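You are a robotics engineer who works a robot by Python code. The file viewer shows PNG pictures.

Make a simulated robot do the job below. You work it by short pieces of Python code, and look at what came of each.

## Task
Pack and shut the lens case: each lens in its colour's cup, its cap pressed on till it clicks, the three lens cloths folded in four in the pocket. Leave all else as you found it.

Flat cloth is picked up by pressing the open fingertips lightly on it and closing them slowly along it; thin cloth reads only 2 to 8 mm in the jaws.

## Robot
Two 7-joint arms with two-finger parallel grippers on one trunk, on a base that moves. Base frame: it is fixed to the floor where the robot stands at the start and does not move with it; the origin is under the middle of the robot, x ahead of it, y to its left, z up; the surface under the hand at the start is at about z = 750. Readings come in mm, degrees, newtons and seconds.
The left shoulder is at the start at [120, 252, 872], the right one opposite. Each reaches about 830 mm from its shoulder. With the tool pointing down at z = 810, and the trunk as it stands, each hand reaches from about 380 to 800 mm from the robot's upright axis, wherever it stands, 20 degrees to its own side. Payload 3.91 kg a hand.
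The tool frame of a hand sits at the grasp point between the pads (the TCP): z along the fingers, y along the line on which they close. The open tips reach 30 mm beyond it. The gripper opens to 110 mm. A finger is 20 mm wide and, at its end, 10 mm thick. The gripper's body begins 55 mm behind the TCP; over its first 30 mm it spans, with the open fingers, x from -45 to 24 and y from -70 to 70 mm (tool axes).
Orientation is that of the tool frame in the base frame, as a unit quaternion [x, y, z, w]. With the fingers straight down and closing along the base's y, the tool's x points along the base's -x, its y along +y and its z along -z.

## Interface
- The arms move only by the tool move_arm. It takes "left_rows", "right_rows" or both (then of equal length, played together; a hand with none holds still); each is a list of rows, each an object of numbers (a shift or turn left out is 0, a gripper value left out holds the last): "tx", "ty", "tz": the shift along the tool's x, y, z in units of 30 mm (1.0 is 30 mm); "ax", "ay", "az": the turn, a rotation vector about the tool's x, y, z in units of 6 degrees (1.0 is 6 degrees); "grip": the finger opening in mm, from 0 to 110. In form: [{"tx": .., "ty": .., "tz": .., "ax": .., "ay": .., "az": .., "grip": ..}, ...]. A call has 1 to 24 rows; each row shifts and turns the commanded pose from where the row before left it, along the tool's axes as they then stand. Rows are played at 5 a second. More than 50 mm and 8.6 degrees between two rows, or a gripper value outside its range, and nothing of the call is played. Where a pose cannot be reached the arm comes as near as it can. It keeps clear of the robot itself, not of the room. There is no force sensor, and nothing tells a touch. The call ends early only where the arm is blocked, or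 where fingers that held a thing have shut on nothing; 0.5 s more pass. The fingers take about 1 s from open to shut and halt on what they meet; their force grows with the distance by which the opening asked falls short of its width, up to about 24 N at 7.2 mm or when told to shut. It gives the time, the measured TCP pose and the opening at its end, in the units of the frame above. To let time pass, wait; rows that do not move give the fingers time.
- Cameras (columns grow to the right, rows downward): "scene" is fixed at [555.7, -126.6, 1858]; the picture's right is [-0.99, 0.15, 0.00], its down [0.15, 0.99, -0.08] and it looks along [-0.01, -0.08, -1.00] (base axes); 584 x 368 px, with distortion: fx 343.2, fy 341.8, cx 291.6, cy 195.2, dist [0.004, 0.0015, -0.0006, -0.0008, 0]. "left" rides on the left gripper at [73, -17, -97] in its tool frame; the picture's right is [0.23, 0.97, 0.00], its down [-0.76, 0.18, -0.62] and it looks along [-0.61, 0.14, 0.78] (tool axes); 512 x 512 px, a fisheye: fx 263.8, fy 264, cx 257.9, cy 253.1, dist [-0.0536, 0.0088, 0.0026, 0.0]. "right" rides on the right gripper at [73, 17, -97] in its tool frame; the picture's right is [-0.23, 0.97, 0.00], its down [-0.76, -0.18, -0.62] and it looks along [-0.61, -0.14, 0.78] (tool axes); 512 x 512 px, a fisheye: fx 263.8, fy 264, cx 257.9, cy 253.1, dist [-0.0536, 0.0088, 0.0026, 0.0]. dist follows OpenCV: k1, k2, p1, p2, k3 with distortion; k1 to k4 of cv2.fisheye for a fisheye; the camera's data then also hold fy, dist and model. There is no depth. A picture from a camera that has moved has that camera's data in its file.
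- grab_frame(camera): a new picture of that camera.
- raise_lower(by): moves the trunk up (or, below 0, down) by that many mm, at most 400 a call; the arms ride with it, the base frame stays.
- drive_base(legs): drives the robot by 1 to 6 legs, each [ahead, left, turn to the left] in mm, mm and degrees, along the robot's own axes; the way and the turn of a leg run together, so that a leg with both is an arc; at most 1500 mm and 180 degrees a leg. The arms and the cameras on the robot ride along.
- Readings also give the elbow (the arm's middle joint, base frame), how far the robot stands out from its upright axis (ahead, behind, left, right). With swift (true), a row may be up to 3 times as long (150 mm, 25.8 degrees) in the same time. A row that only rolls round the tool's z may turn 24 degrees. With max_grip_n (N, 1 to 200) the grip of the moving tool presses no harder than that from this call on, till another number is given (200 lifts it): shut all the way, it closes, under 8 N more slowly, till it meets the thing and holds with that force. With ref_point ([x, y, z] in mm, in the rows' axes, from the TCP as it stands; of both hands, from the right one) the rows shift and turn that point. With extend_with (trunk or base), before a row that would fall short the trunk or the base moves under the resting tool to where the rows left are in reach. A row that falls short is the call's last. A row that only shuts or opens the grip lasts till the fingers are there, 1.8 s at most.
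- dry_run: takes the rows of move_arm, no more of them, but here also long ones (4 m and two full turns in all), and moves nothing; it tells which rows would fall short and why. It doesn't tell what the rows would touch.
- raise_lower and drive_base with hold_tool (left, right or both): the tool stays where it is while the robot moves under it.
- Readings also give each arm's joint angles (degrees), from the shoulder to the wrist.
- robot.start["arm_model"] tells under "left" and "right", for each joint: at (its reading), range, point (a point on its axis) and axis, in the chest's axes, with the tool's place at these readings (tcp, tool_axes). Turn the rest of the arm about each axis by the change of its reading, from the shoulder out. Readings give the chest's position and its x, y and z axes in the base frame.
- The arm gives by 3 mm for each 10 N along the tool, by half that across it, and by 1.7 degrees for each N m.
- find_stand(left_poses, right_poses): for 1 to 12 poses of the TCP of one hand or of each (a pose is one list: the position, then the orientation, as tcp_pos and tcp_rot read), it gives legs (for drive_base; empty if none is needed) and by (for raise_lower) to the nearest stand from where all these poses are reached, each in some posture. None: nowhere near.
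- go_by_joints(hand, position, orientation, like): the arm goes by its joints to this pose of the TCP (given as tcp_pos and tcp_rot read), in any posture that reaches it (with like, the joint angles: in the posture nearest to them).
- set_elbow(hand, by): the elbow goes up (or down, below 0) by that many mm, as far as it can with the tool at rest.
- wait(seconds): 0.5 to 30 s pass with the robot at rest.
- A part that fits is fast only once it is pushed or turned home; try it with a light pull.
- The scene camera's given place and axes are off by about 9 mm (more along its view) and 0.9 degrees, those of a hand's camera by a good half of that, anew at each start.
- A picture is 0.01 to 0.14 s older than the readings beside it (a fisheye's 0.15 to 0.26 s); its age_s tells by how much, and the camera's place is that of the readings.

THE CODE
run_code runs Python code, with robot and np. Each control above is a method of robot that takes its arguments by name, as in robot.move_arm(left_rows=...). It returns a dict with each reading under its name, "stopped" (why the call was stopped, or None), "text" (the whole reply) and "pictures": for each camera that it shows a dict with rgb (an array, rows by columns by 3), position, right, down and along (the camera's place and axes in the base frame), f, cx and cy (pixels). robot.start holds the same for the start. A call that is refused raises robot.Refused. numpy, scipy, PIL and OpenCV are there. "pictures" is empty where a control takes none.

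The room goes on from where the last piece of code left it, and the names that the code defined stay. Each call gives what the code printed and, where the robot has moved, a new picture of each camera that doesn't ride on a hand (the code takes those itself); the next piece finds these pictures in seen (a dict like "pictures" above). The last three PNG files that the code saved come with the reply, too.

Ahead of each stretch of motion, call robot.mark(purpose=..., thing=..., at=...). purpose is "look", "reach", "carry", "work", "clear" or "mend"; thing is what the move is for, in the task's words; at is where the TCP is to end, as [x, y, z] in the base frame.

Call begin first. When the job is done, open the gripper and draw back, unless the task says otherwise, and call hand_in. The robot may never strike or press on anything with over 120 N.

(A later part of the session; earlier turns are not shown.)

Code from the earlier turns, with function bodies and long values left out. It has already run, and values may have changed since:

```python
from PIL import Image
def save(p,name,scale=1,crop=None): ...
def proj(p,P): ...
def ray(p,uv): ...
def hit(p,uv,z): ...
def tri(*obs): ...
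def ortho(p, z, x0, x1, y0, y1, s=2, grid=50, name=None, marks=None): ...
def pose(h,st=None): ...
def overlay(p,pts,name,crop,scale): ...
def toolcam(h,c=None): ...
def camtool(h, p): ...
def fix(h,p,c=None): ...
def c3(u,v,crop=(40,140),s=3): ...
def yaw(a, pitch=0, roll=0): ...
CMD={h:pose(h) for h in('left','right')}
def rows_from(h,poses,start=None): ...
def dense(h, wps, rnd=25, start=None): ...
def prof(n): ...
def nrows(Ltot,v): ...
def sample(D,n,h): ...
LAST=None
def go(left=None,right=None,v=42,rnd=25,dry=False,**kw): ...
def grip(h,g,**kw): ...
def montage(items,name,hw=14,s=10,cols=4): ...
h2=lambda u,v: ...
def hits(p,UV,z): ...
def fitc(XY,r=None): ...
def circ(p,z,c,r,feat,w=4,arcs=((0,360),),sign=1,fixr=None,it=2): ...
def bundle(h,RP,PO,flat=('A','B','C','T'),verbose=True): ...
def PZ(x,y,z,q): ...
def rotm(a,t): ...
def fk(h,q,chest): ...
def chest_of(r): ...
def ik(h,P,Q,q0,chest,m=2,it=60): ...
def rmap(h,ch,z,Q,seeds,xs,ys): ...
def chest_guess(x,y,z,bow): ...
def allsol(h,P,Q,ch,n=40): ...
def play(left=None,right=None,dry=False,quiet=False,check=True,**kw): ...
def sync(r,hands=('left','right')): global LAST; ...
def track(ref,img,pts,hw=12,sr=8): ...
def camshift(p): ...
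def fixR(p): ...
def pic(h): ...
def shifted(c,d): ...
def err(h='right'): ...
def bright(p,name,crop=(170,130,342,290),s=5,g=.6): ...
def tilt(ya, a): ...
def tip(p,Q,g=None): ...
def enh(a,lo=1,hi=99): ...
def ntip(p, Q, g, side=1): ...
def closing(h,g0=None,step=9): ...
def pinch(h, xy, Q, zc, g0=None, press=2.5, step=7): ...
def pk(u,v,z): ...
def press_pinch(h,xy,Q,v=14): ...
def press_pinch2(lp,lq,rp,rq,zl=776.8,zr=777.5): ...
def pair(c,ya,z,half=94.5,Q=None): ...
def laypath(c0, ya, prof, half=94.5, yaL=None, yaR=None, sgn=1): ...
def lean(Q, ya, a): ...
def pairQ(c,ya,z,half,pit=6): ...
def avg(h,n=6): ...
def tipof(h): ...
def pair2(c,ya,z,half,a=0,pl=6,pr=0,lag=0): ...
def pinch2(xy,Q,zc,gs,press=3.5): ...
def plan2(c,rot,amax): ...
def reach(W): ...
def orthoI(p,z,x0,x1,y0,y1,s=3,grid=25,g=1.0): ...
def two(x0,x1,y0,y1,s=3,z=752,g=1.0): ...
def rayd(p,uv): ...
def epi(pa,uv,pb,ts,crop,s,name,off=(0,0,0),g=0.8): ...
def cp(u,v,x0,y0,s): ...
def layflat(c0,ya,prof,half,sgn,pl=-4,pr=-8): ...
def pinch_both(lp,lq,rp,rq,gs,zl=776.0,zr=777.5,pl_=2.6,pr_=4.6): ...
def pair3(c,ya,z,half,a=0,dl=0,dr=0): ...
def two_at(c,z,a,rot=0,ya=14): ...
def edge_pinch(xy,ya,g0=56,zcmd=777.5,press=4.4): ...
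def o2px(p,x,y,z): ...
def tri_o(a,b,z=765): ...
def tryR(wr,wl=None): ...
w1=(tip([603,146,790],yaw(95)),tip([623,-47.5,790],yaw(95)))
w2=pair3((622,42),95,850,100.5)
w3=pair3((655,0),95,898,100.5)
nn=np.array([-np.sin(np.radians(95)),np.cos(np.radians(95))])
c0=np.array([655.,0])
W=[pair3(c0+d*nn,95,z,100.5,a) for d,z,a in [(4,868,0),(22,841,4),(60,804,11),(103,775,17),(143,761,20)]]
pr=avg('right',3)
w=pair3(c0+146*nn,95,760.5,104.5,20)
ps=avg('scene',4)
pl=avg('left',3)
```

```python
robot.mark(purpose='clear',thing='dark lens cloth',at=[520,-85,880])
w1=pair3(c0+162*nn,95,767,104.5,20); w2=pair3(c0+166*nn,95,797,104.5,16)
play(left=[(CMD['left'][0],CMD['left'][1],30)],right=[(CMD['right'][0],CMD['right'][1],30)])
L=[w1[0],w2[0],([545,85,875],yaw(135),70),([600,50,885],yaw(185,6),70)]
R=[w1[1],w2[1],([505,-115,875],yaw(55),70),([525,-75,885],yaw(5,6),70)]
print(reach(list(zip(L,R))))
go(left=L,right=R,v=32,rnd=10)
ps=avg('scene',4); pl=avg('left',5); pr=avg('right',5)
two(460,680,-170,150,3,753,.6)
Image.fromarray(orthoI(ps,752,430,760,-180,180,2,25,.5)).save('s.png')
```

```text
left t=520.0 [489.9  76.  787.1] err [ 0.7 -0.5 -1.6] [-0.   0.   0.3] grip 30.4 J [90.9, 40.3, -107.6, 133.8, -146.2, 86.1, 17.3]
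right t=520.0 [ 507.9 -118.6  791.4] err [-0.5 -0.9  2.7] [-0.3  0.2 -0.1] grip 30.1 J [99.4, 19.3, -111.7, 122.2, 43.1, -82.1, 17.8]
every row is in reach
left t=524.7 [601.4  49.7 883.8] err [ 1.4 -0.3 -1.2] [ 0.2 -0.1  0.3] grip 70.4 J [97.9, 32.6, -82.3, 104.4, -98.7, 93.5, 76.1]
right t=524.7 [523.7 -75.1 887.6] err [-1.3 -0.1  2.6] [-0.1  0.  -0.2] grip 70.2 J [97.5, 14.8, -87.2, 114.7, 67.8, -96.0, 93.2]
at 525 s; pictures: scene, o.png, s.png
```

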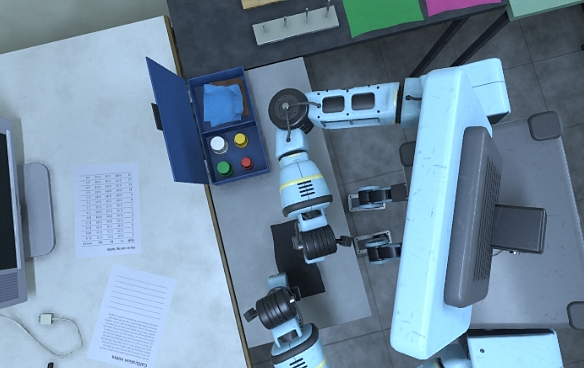

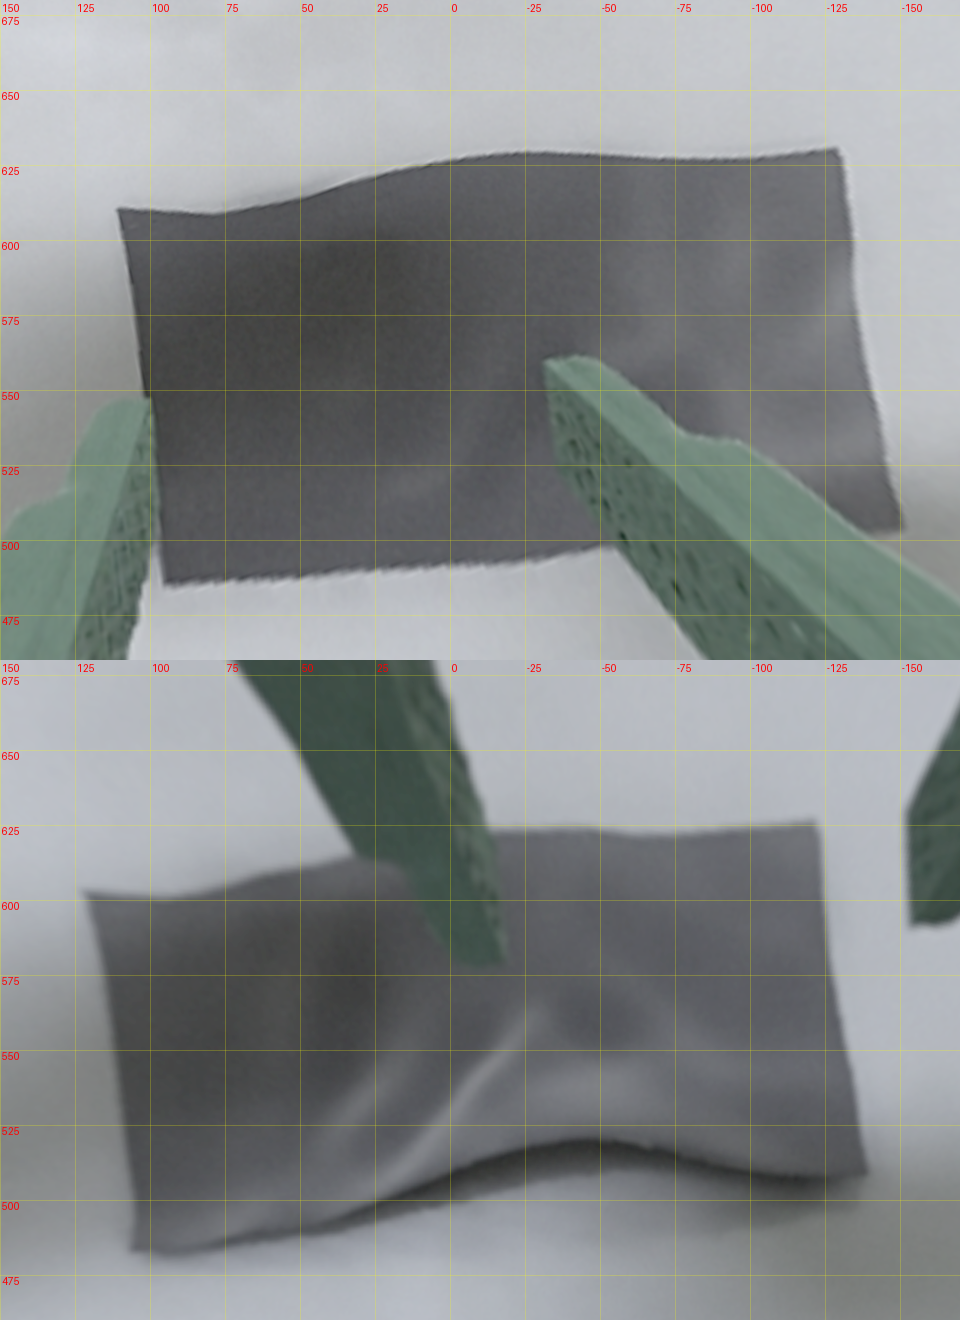

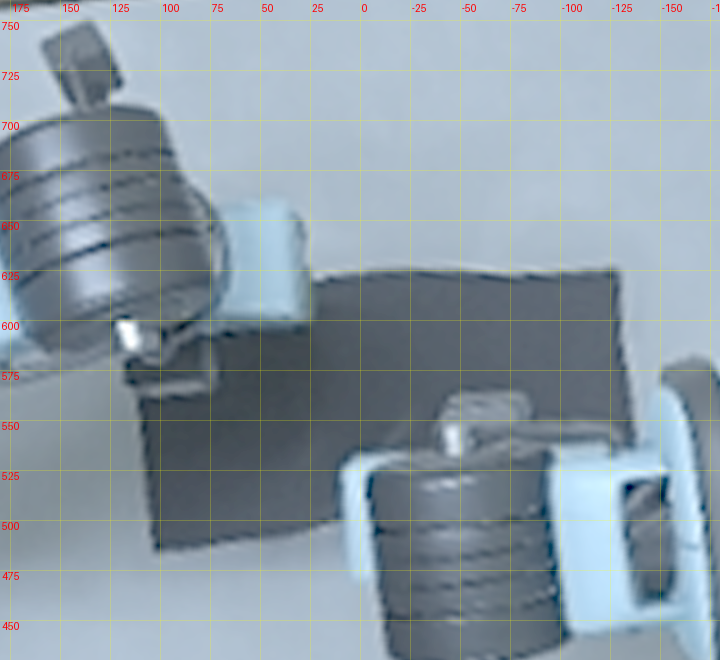

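```python
QL2,QR2=yaw(188,6),yaw(8,6)
lp,rp=(603.8,-11.3),(524.0,-11.9)
W=[(([lp[0]+3,lp[1]+4,845],QL2),([rp[0]-3,rp[1]-4,845],QR2)),(([*lp,806],QL2),([*rp,806],QR2)),(([*lp,776.5],QL2),([*rp,777.3],QR2))]
print(reach(W))
robot.mark(purpose='reach',thing='dark lens cloth: cross midline for the second fold',at=[524,-12,777])
go(left=[W[0][0],W[1][0],W[2][0]],right=[W[0][1],W[1][1],W[2][1]],v=20,rnd=10)
pl=avg('left',3); pr=avg('right',3)
bright(pl,'l.png',(60,80,452,300),2.5,.6); bright(pr,'r.png',(60,80,452,300),2.5,.6)
two(460,680,-170,150,3,753,.6)
```

```text
every row is in reach
left t=526.8 [605.9 -12.  780.6] err [ 2.1 -0.7  4.1] [-0.  -0.1 -0.2] grip 70.4 J [89.4, 20.9, -87.6, 90.3, -108.2, 84.6, 77.5]
right t=526.8 [522.8 -12.6 783.2] err [-1.2 -0.7  5.9] [ 0.4  0.  -0.1] grip 69.7 J [89.1, 4.4, -95.8, 97.5, 57.3, -85.6, 87.9]
at 527 s; pictures: scene, l.png, r.png, o.png
```

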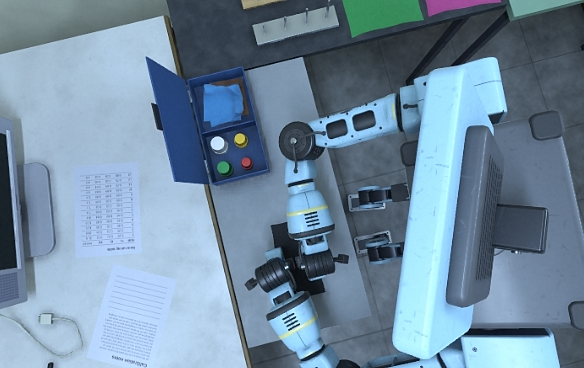

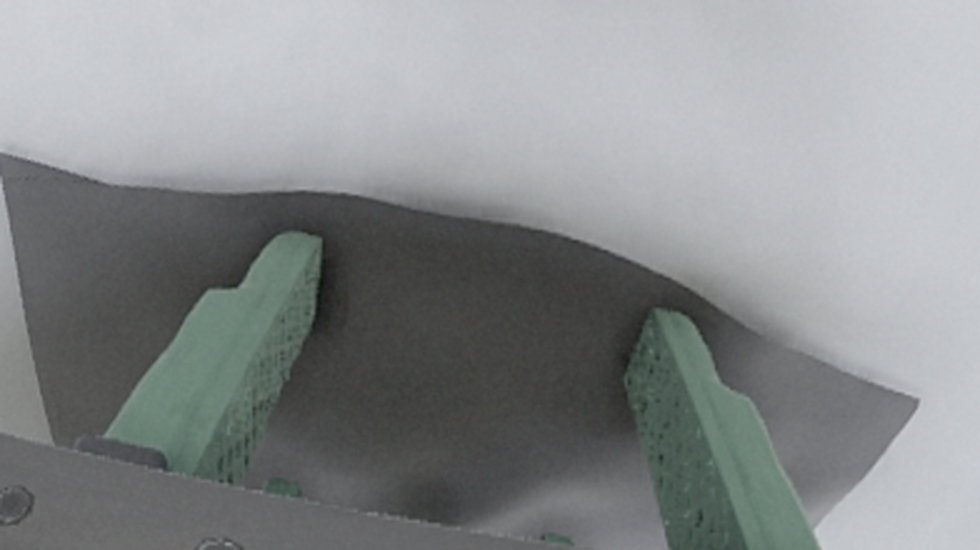

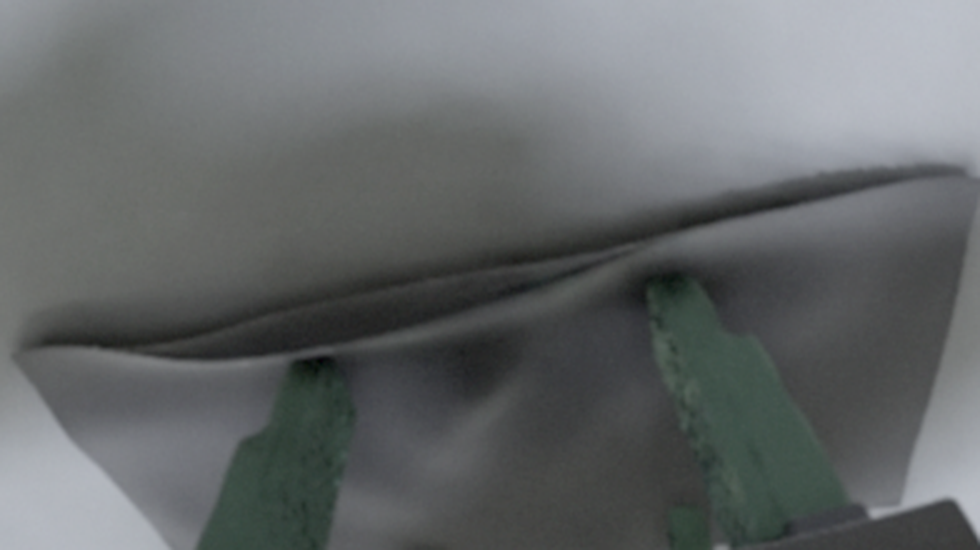

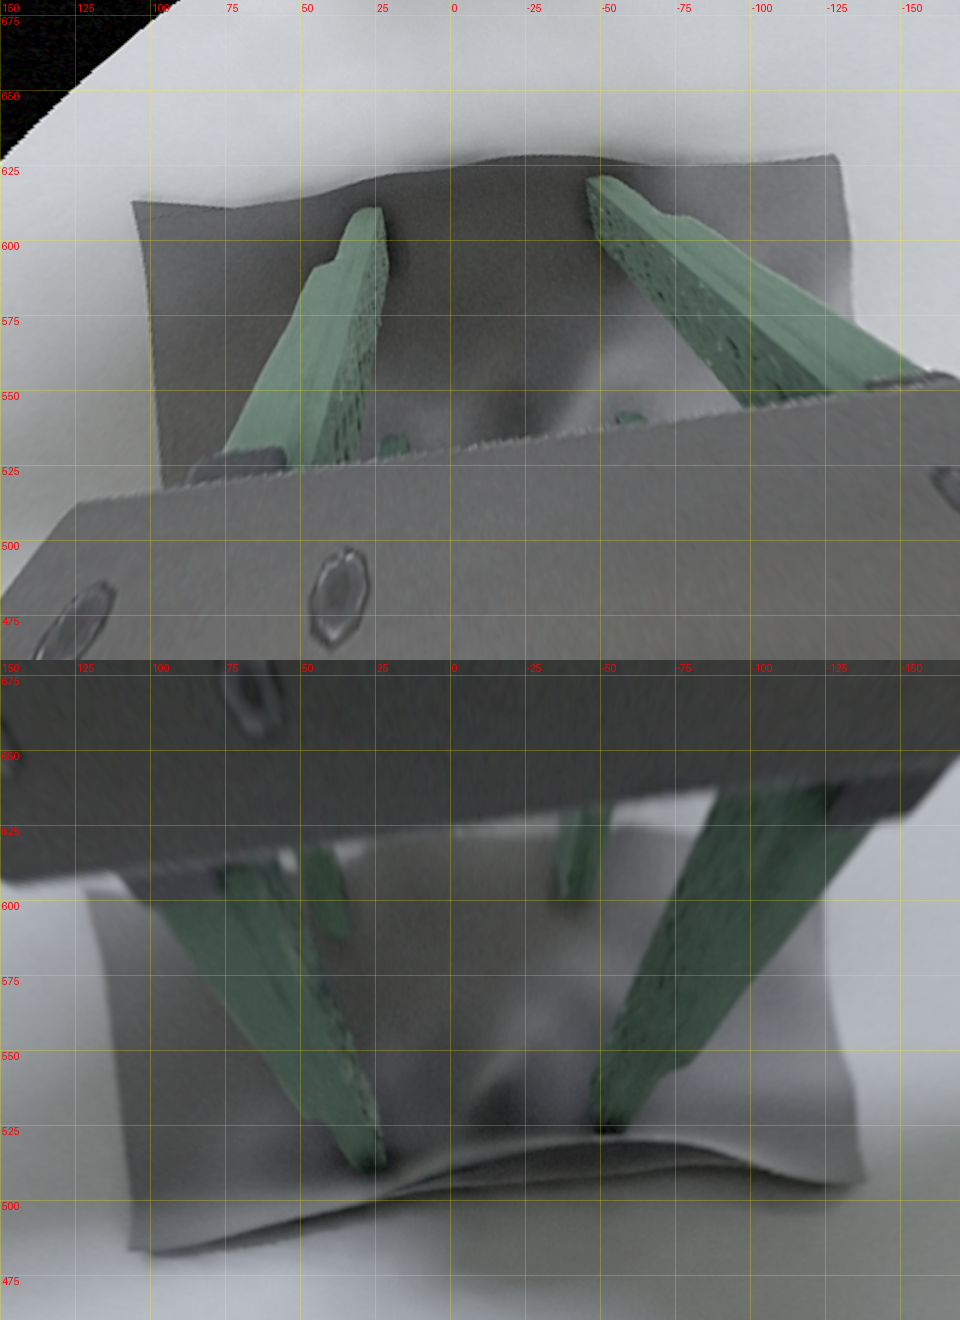

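```python
lp=(598.6,-12.0)
play(left=[(np.array([603.8,-11.3,785.]),QL2,None),(np.array([*lp,786.]),QL2,None),(np.array([*lp,781.]),QL2,None),(np.array([*lp,776.5]),QL2,None)])
a,b=LAST['left_tcp_pos'][2],LAST['right_tcp_pos'][2]
print(a,b)
gs=[61,52,43,34,25,16,0]
robot.mark(purpose='work',thing='dark lens cloth: pinch the cross midline',at=[524,-12,778])
play(left=pinch2(lp,QL2,a,gs,3.2),right=pinch2(rp,QR2,b,gs,5.0))
pl=avg('left',3); pr=avg('right',3)
bright(pl,'l.png',(60,80,452,300),2.5,.6); bright(pr,'r.png',(60,80,452,300),2.5,.6)
```

```text
left t=527.8 [600.3 -12.6 780.5] err [ 1.7 -0.6  4. ] [-0.2  0.2 -0.1] grip 70.2 J [89.2, 21.2, -87.6, 91.3, -108.2, 84.9, 78.2]
780.5 783.2
left t=535.5 [600.2 -12.7 780.5] err [ 1.6 -0.7  3.2] [-0.2 -0.  -0.2] grip 6.6 J [89.2, 21.3, -87.5, 91.6, -108.4, 84.8, 78.3]
right t=535.5 [522.6 -11.9 783.2] err [-1.4  0.   5. ] [ 0.3 -0.3 -0.3] grip 2.4 J [89.1, 4.2, -95.8, 97.6, 57.0, -85.9, 88.3]
at 536 s; pictures: scene, l.png, r.png
```

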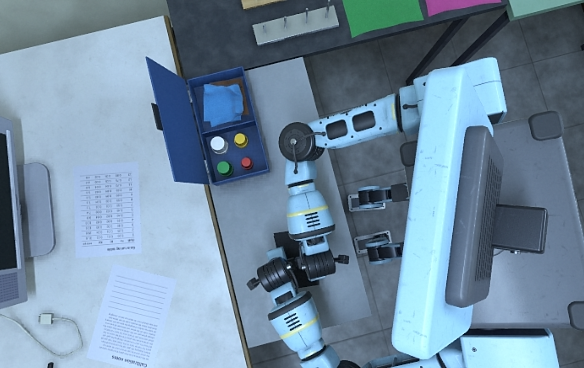

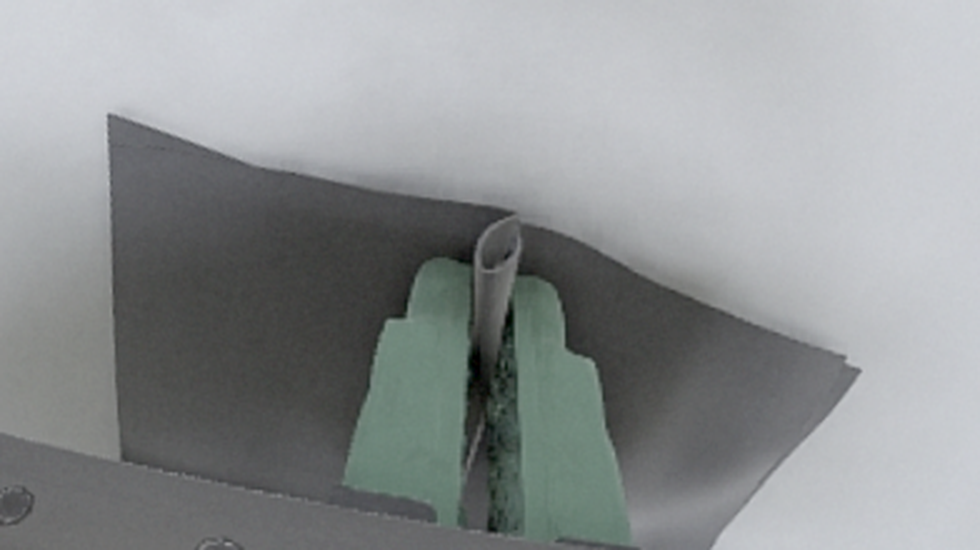

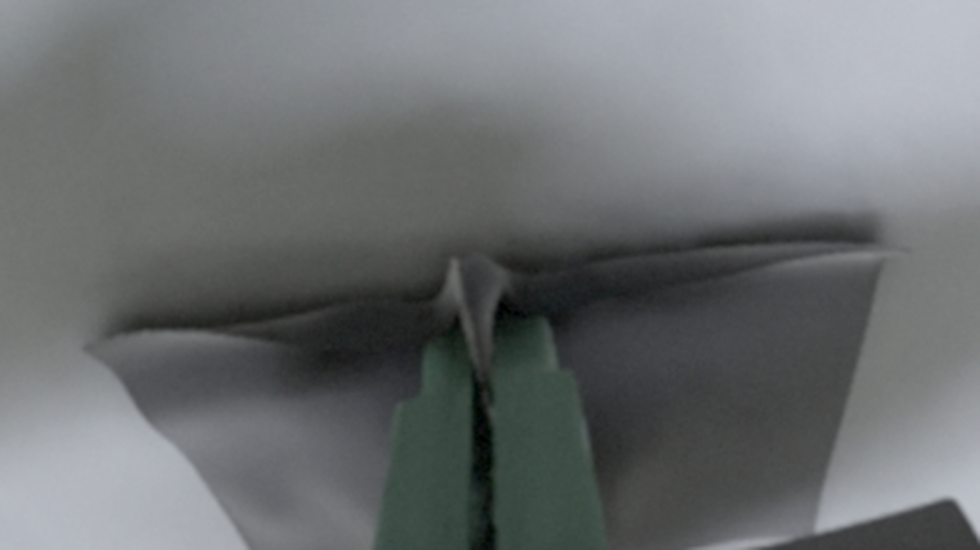

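```python
play(left=[(np.array([*lp,779.5]),QL2,None),(np.array([*lp,781.0]),QL2,None),(np.array([*lp,781.0]),QL2,None)])
pl=avg('left',3)
bright(pl,'l.png',(160,110,350,260),5,.6)
```

```text
left t=536.7 [600.  -12.2 780.7] err [ 1.4 -0.2 -0.3] [0.1 0.1 0. ] grip 2.9 J [89.3, 21.2, -87.6, 91.6, -108.3, 85.1, 78.7]
at 537 s; pictures: scene, l.png
```

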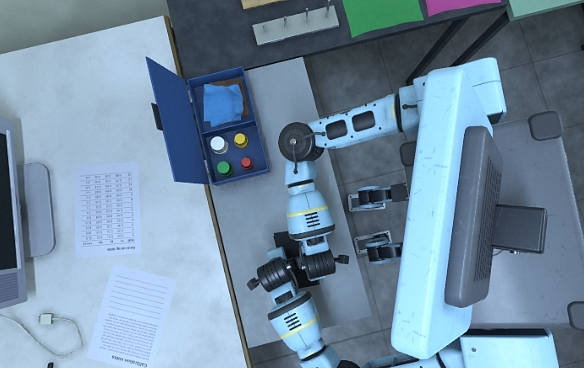

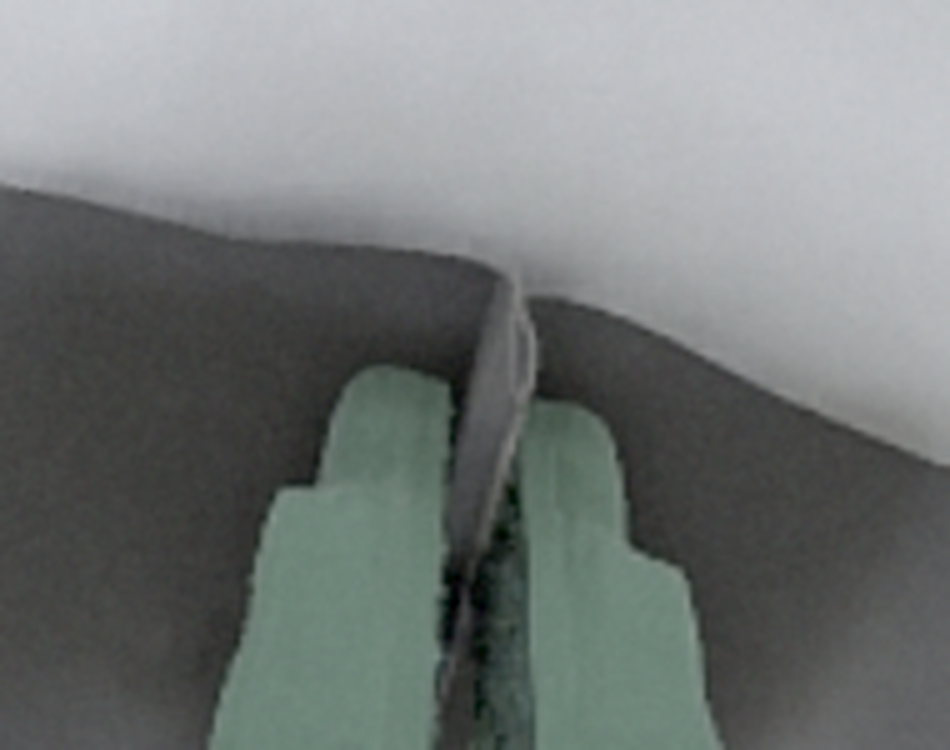

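```python
tl,tr=tipof('left'),tipof('right'); dv=(tl-tr)/2; dv[2]=0; cm=(tl+tr)/2; print(dv,cm)
robot.mark(purpose='work',thing='dark lens cloth: second fold, lift by the cross midline',at=[520,-10,898])
w=two_at(cm,785,0,0,8)
go(left=[w[0]],right=[w[1]],v=10)
pl=avg('left',3); pr=avg('right',3)
bright(pl,'l.png',(100,100,412,300),3.2,.6); bright(pr,'r.png',(100,100,412,300),3.2,.6)
```

```text
[34.19466402 -0.48642651  0.        ] [561.3        -11.95       749.76434314]
left t=538.1 [599.8 -11.8 815.7] err [ 1.2  0.2 -0.6] [0.1 0.2 0. ] grip 2.9 J [91.8, 22.2, -85.6, 95.0, -105.8, 88.5, 80.3]
right t=538.1 [522.8 -12.7 816. ] err [-1.2 -0.8  2.7] [ 0.1 -0.3 -0.4] grip 2.4 J [92.2, 4.5, -93.8, 100.9, 60.2, -89.0, 89.8]
at 538 s; pictures: scene, l.png, r.png
```

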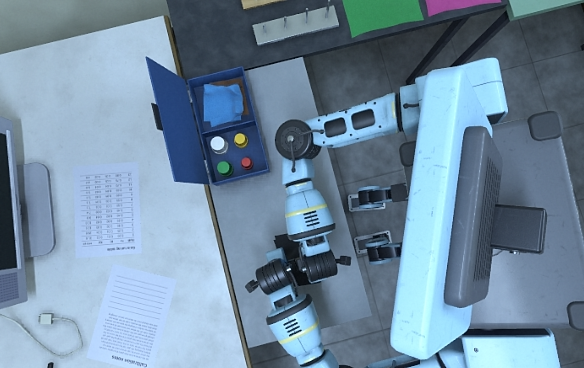

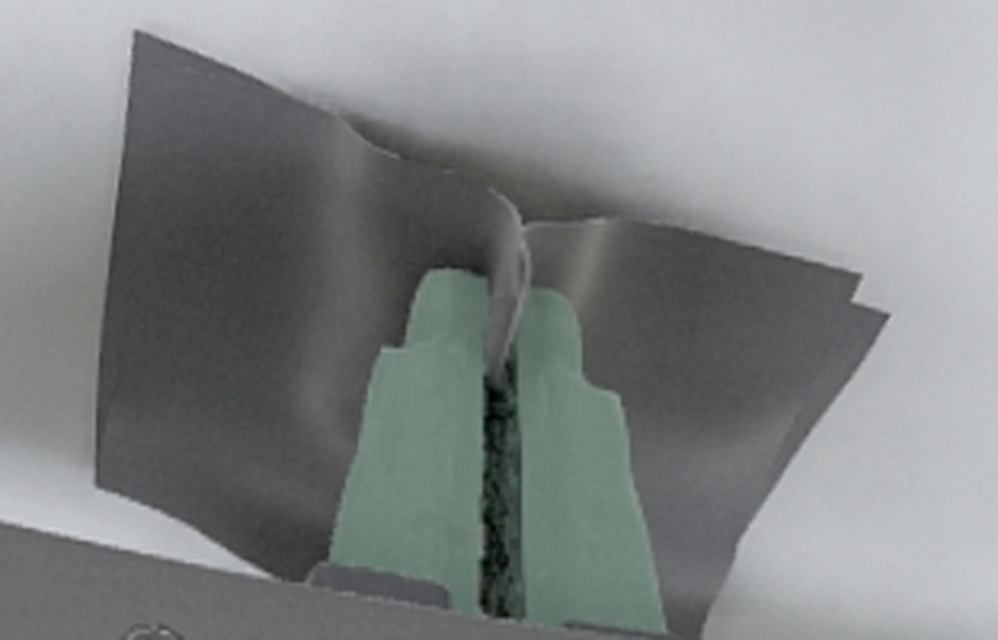

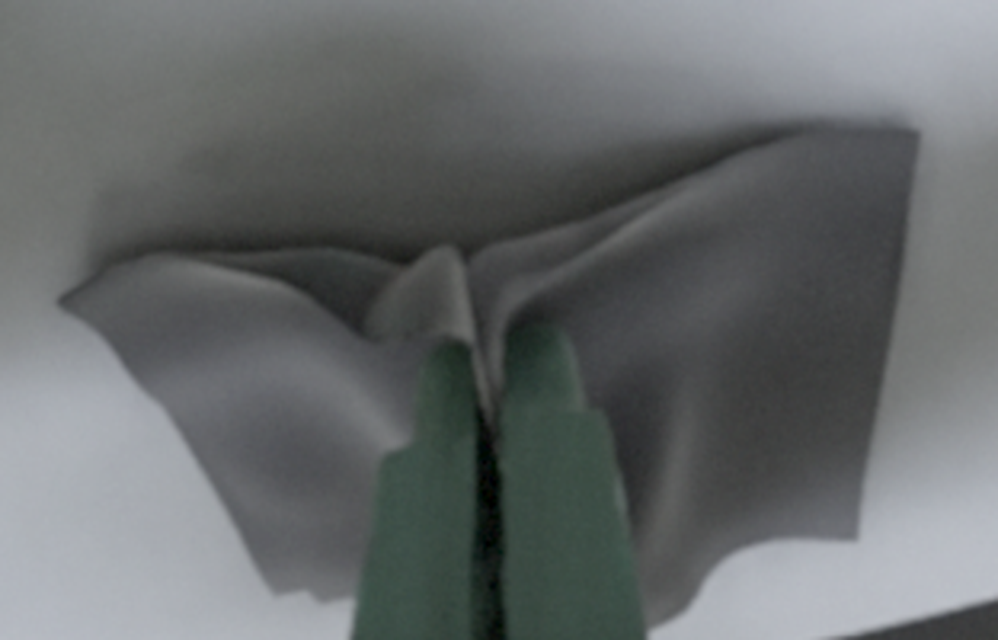

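```python
c2=np.array([553.,5.])
W=[two_at(cm,825,0,0,8),two_at(c2,868,0,0,8)]
print(reach(W))
go(left=[w[0] for w in W],right=[w[1] for w in W],v=14,rnd=12)
pl=avg('left',3); pr=avg('right',3)
bright(pl,'l.png',(140,100,372,300),4,.6); bright(pr,'r.png',(140,100,372,300),4,.6)
```

```text
every row is in reach
left t=540.3 [591.9   5.2 898.5] err [ 1.6  0.3 -0.8] [0.1 0.3 0. ] grip 2.9 J [98.8, 26.3, -81.5, 103.4, -97.6, 95.2, 84.0]
right t=540.3 [514.5   3.8 898.9] err [-1.2 -1.3  2.6] [ 0.2 -0.2 -0.2] grip 2.4 J [97.8, 1.2, -86.2, 104.2, 67.7, -97.6, 92.8]
at 541 s; pictures: scene, l.png, r.png
```

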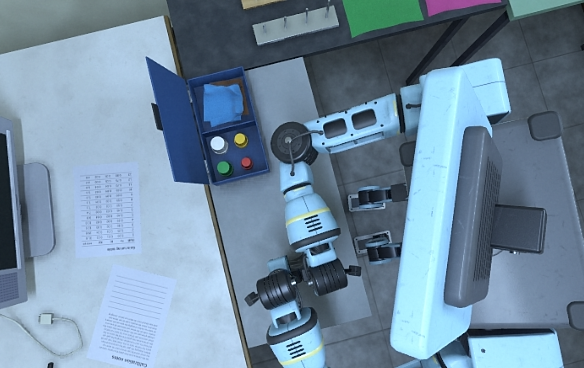

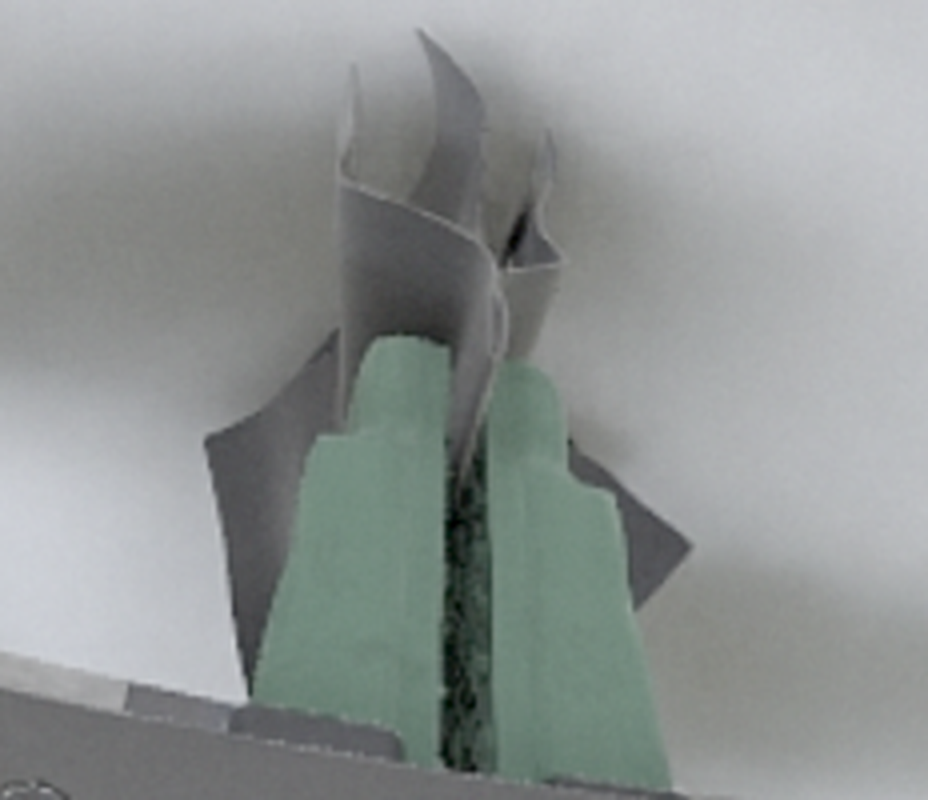

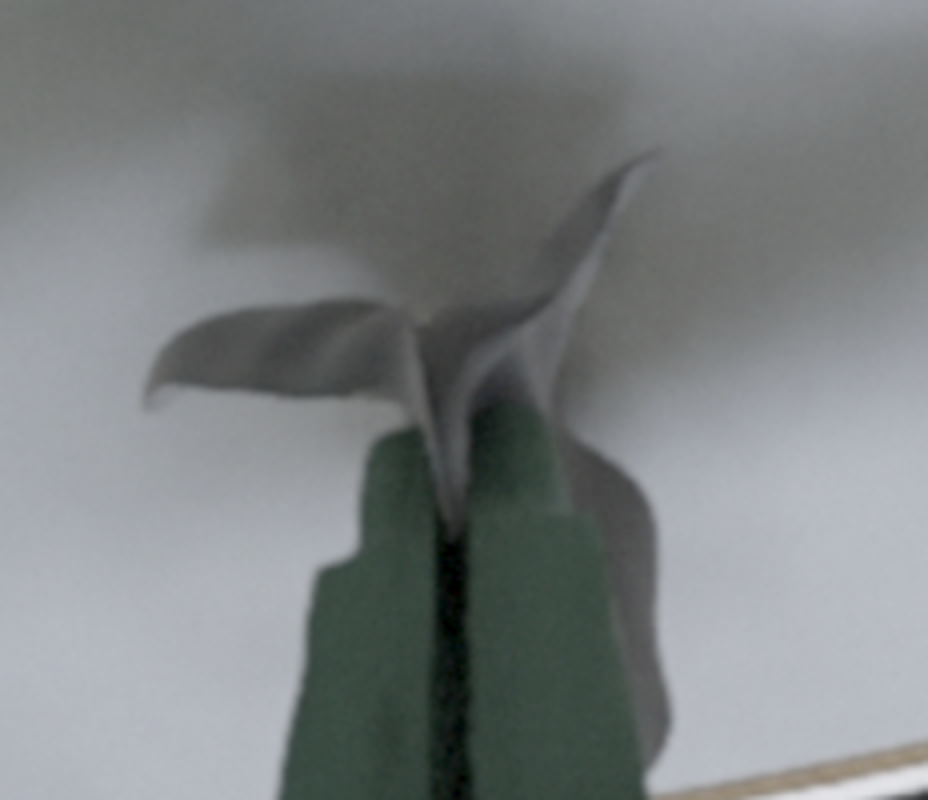

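```python
def uv(p,o=(140,100),s=4): return np.array(p)/s+o
plo=dict(pl); plo['position']=pl['position']+np.array([-2,11,3])
print('right wing near corner',tri((plo,uv((692,545))),(pr,uv((148,405)))))
print('left bulge',tri((plo,uv((205,440))),(pr,uv((655,500)))))
for nm,P in (('L wing near corner',uv((660,150))),):
    print(nm,[hit(pr,P,z).round() for z in (760,775,790,805)])
for nm,P in (('far a',(352,62)),('far b',(420,28)),('far c',(548,130)),('left pt',(205,440))):
    print(nm,[hit(plo,uv(P),z).round() for z in (760,775,790,805)])
bright(pl,'l.png',(140,100,372,340),4,.6); bright(pr,'r.png',(140,100,372,340),4,.6)
ps=avg('scene',5); bright(ps,'s.png',(250,230,350,330),8,.6)
```

```text
right wing near corner (array([535.5, -60.8, 808.6]), [array([0.1, 0.1]), array([ 0.2, -0.1])])
left bulge (array([548. ,  41. , 839.9]), [array([7.9, 1.2]), array([ 8. , -0.5])])
L wing near corner [array([511.,  51., 760.]), array([506.,  48., 775.]), array([500.,  45., 790.]), array([495.,  42., 805.])]
far a [array([597.,  46., 760.]), array([601.,  45., 775.]), array([606.,  45., 790.]), array([610.,  44., 805.])]
far b [array([610.,  35., 760.]), array([613.,  35., 775.]), array([617.,  35., 790.]), array([620.,  35., 805.])]
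far c [array([597.,   0., 760.]), array([601.,   3., 775.]), array([606.,   5., 790.]), array([610.,   8., 805.])]
left pt [array([484.,  52., 760.]), array([496.,  51., 775.]), array([508.,  50., 790.]), array([519.,  49., 805.])]
at 541 s; pictures: l.png, r.png, s.png
```

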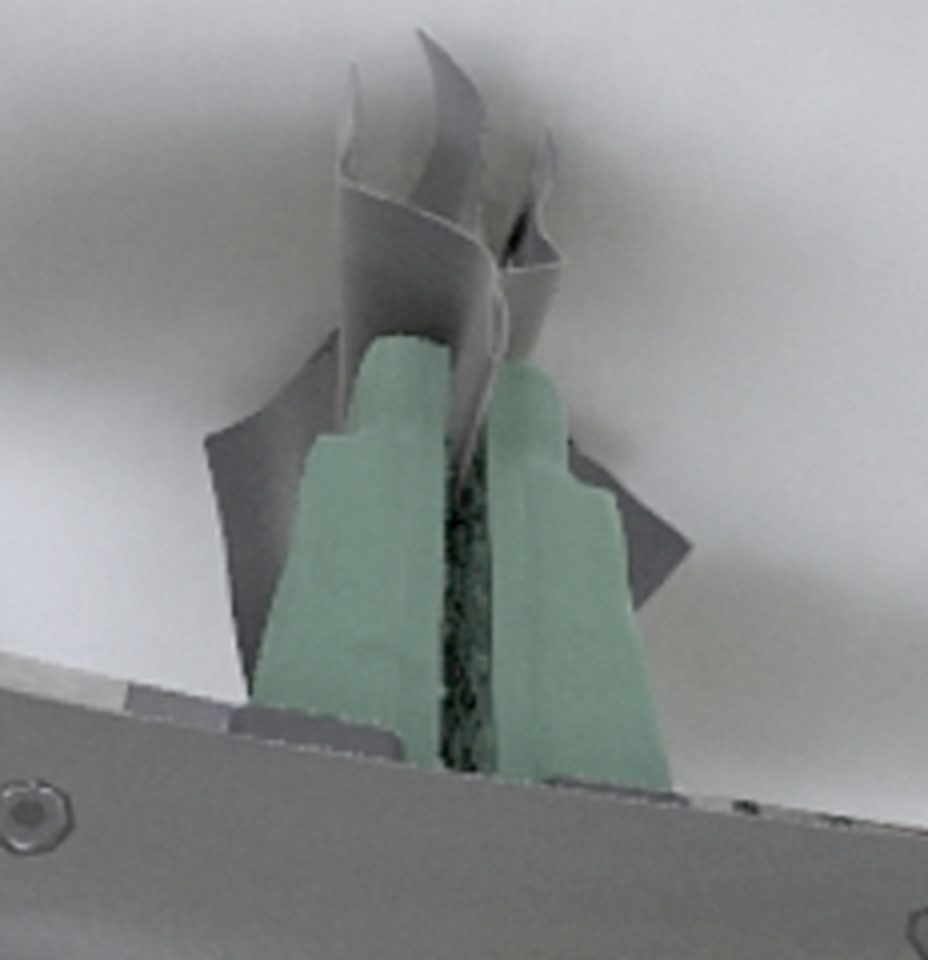

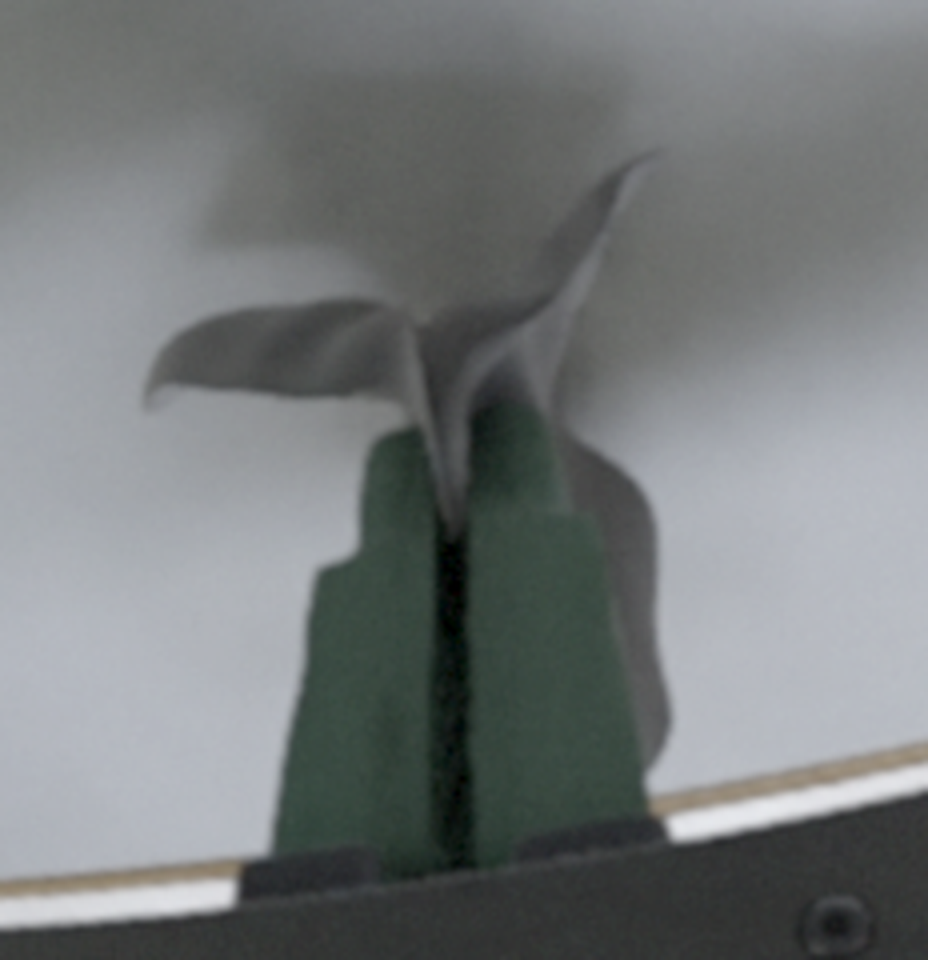

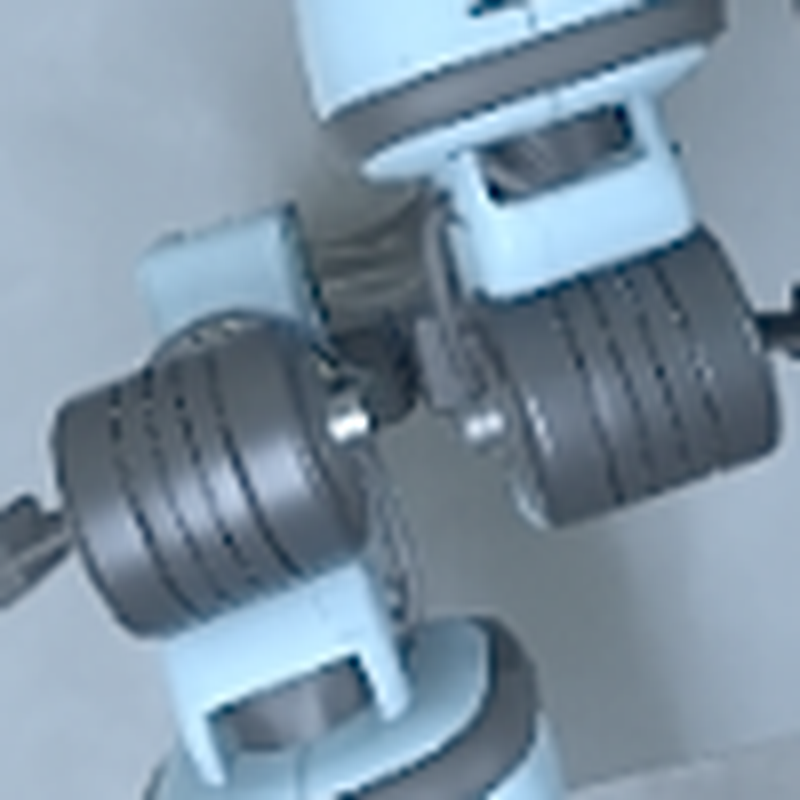

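```python
nl=np.array([-np.sin(np.radians(8)),np.cos(np.radians(8))])
for y0 in (-40,-80,-120,-150):
    c3=np.array([555.,y0])
    W=[two_at(c3+s*nl,z,a,0,8) for s,z,a in [(0,866,10),(15,849,16),(45,829,20),(80,803,25),(113,778,28),(138,765,30),(166,776,17),(172,815,8)]]
    print(y0,reach(W)[:300])
print(W[5][1][1].apply([0,0,1]))
```

```text
-40 right hand would fall short: row 11, 12, 13, 14, 15 (row 11: the arm would meet the robot's body; short by 16.0 mm and 2.0 degrees; no clear posture reaches the last pose from here; it does with the base 71.0 mm ahead and 71.0 to the left; it does with the tool turned by [15.0, 2.0, 2.0] degrees abo
-80 right hand would fall short: row 14, 15, 16 (row 14: the arm would meet the robot's body; short by 18.0 mm and 1.0 degrees; another posture of the arm reaches the last pose; with extend_with the robot looks for a place from which the rows are in reach)
-120 right hand would fall short: row 16 (row 16: the arm would meet the robot's body; short by 9.0 mm and 1.0 degrees; another posture of the arm reaches the last pose; with extend_with the robot looks for a place from which the rows are in reach)
-150 every row is in reach
[ 0.17271655 -0.47787409 -0.86128123]
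at 541 s; pictures: scene
```

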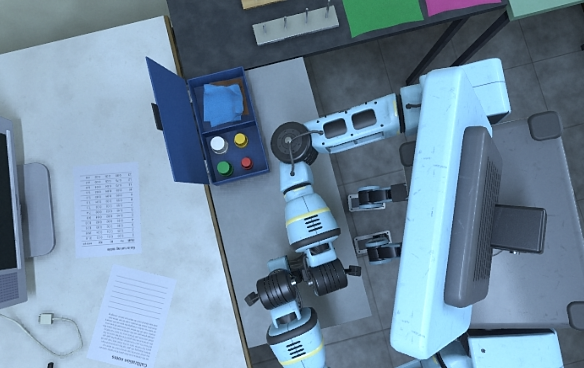

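```python
c3=np.array([560.,-145])
PROF=[(0,866,10),(15,849,16),(45,829,20),(80,803,25),(113,778,28),(138,765,30),(166,776,17),(172,815,8)]
W=[two_at([557,-75],874,3,0,8)]+[two_at(c3+s*nl,z,a,0,8) for s,z,a in PROF]
t=reach(W); print(t); assert 'every' in t
robot.mark(purpose='work',thing='dark lens cloth: second fold, lay it down',at=list(W[6][1][0].round()))
go(left=[w[0] for w in W[:2]],right=[w[1] for w in W[:2]],v=24,rnd=12)
go(left=[w[0] for w in W[2:7]],right=[w[1] for w in W[2:7]],v=16,rnd=10)
pl=avg('left',3); pr=avg('right',3)
bright(pl,'l.png',(100,60,480,320),2.6,.6); bright(pr,'r.png',(40,60,420,320),2.6,.6)
two(460,660,-190,50,3,756,.6)
```

```text
every row is in reach
left t=542.9 [ 597.7 -140.1  895.3] err [ 1.1 -0.2 -1.6] [ 0.3  0.1 -0.1] grip 2.9 J [97.0, 7.3, -80.3, 88.7, -101.6, 87.1, 86.5]
right t=542.9 [ 520.7 -140.5  896.6] err [-1.3 -0.7  2.7] [-0.3  0.1 -0. ] grip 2.4 J [103.7, 20.7, -92.5, 120.7, 72.0, -100.3, 91.1]
left t=546.4 [577.7   5.9 791.5] err [ 1.7 -0.5 -0.8] [ 0.4  0.1 -0.1] grip 2.9 J [77.2, 39.5, -76.8, 106.3, -104.2, 60.8, 65.7]
right t=546.4 [500.1   5.5 791.9] err [-1.3 -1.   2.6] [ 0.1 -0.1  0.3] grip 2.4 J [97.5, -18.2, -109.7, 78.4, 71.2, -103.5, 91.8]
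at 547 s; pictures: scene, l.png, r.png, o.png
```

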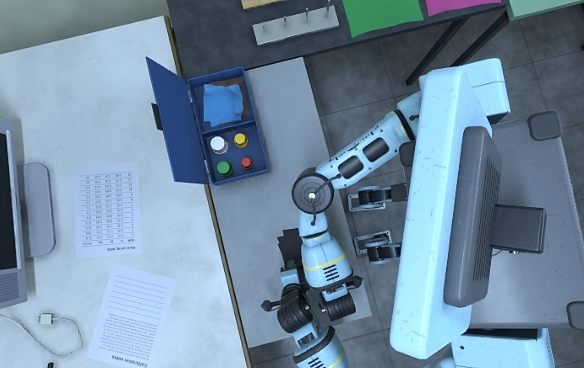

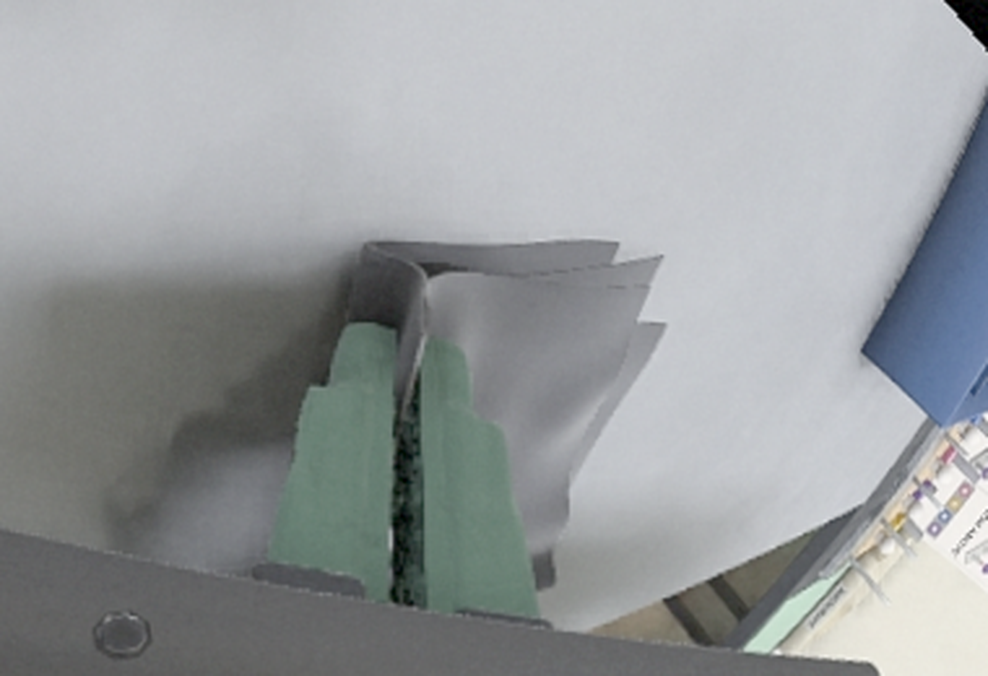

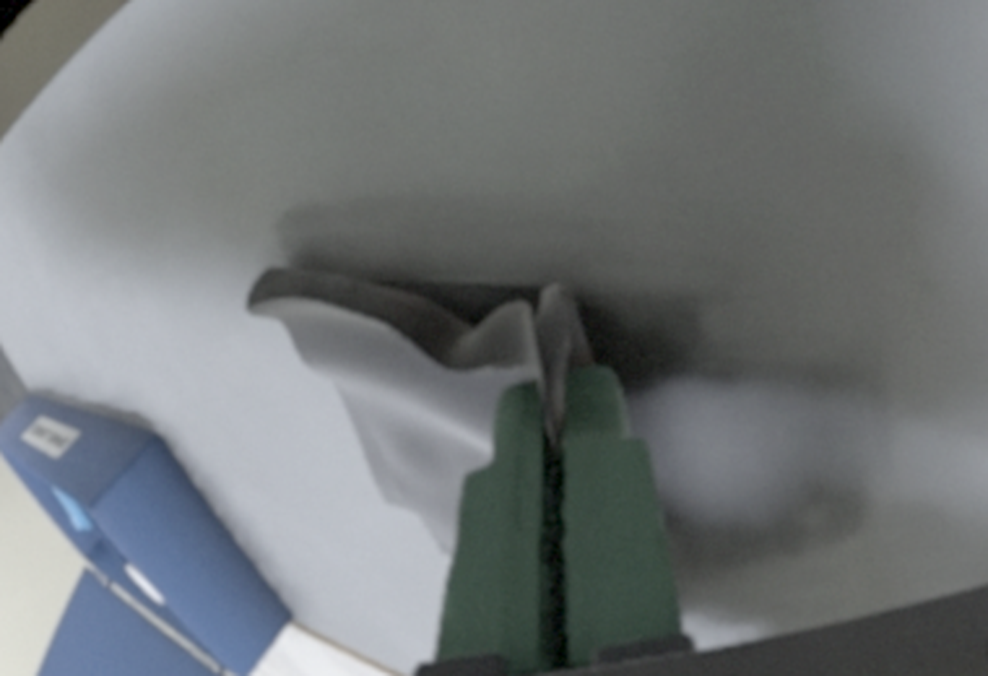

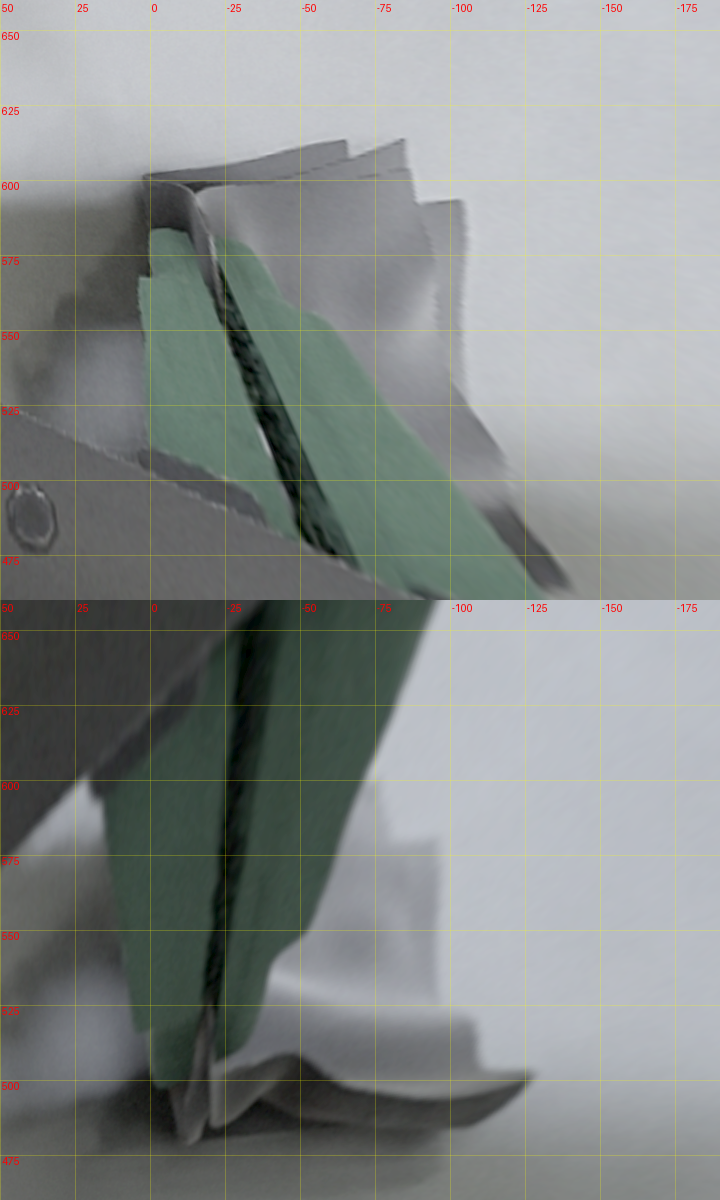

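```python
robot.mark(purpose='clear',thing='dark lens cloth',at=[520,0,880])
play(left=[(CMD['left'][0],CMD['left'][1],26)],right=[(CMD['right'][0],CMD['right'][1],26)])
go(left=[W[7][0],W[8][0]],right=[W[7][1],W[8][1]],v=16,rnd=8)
pl=avg('left',4); pr=avg('right',4)
bright(pl,'l.png',(100,60,480,320),2.6,.6); bright(pr,'r.png',(40,60,420,320),2.6,.6)
two(460,660,-170,70,3,756,.6)
```

```text
left t=547.1 [577.7   6.5 791.2] err [ 1.7  0.1 -1.1] [0.3 0.2 0.1] grip 26.0 J [77.1, 39.6, -76.7, 106.2, -104.0, 60.7, 65.7]
right t=547.1 [500.6   6.1 792. ] err [-0.8 -0.4  2.7] [-0.1 -0.2 -0. ] grip 25.5 J [97.4, -18.5, -109.8, 77.8, 71.2, -103.8, 92.0]
left t=549.6 [574.2  29.6 844.2] err [ 1.4  0.2 -1.8] [0.  0.2 0. ] grip 25.7 J [89.8, 34.9, -81.1, 109.1, -103.7, 84.4, 79.7]
right t=549.6 [496.9  28.6 845.6] err [-1.3 -0.9  2.6] [ 0.  -0.5  0.2] grip 25.5 J [100.5, -8.1, -98.9, 94.6, 69.6, -93.3, 96.0]
at 550 s; pictures: scene, l.png, r.png, o.png
```

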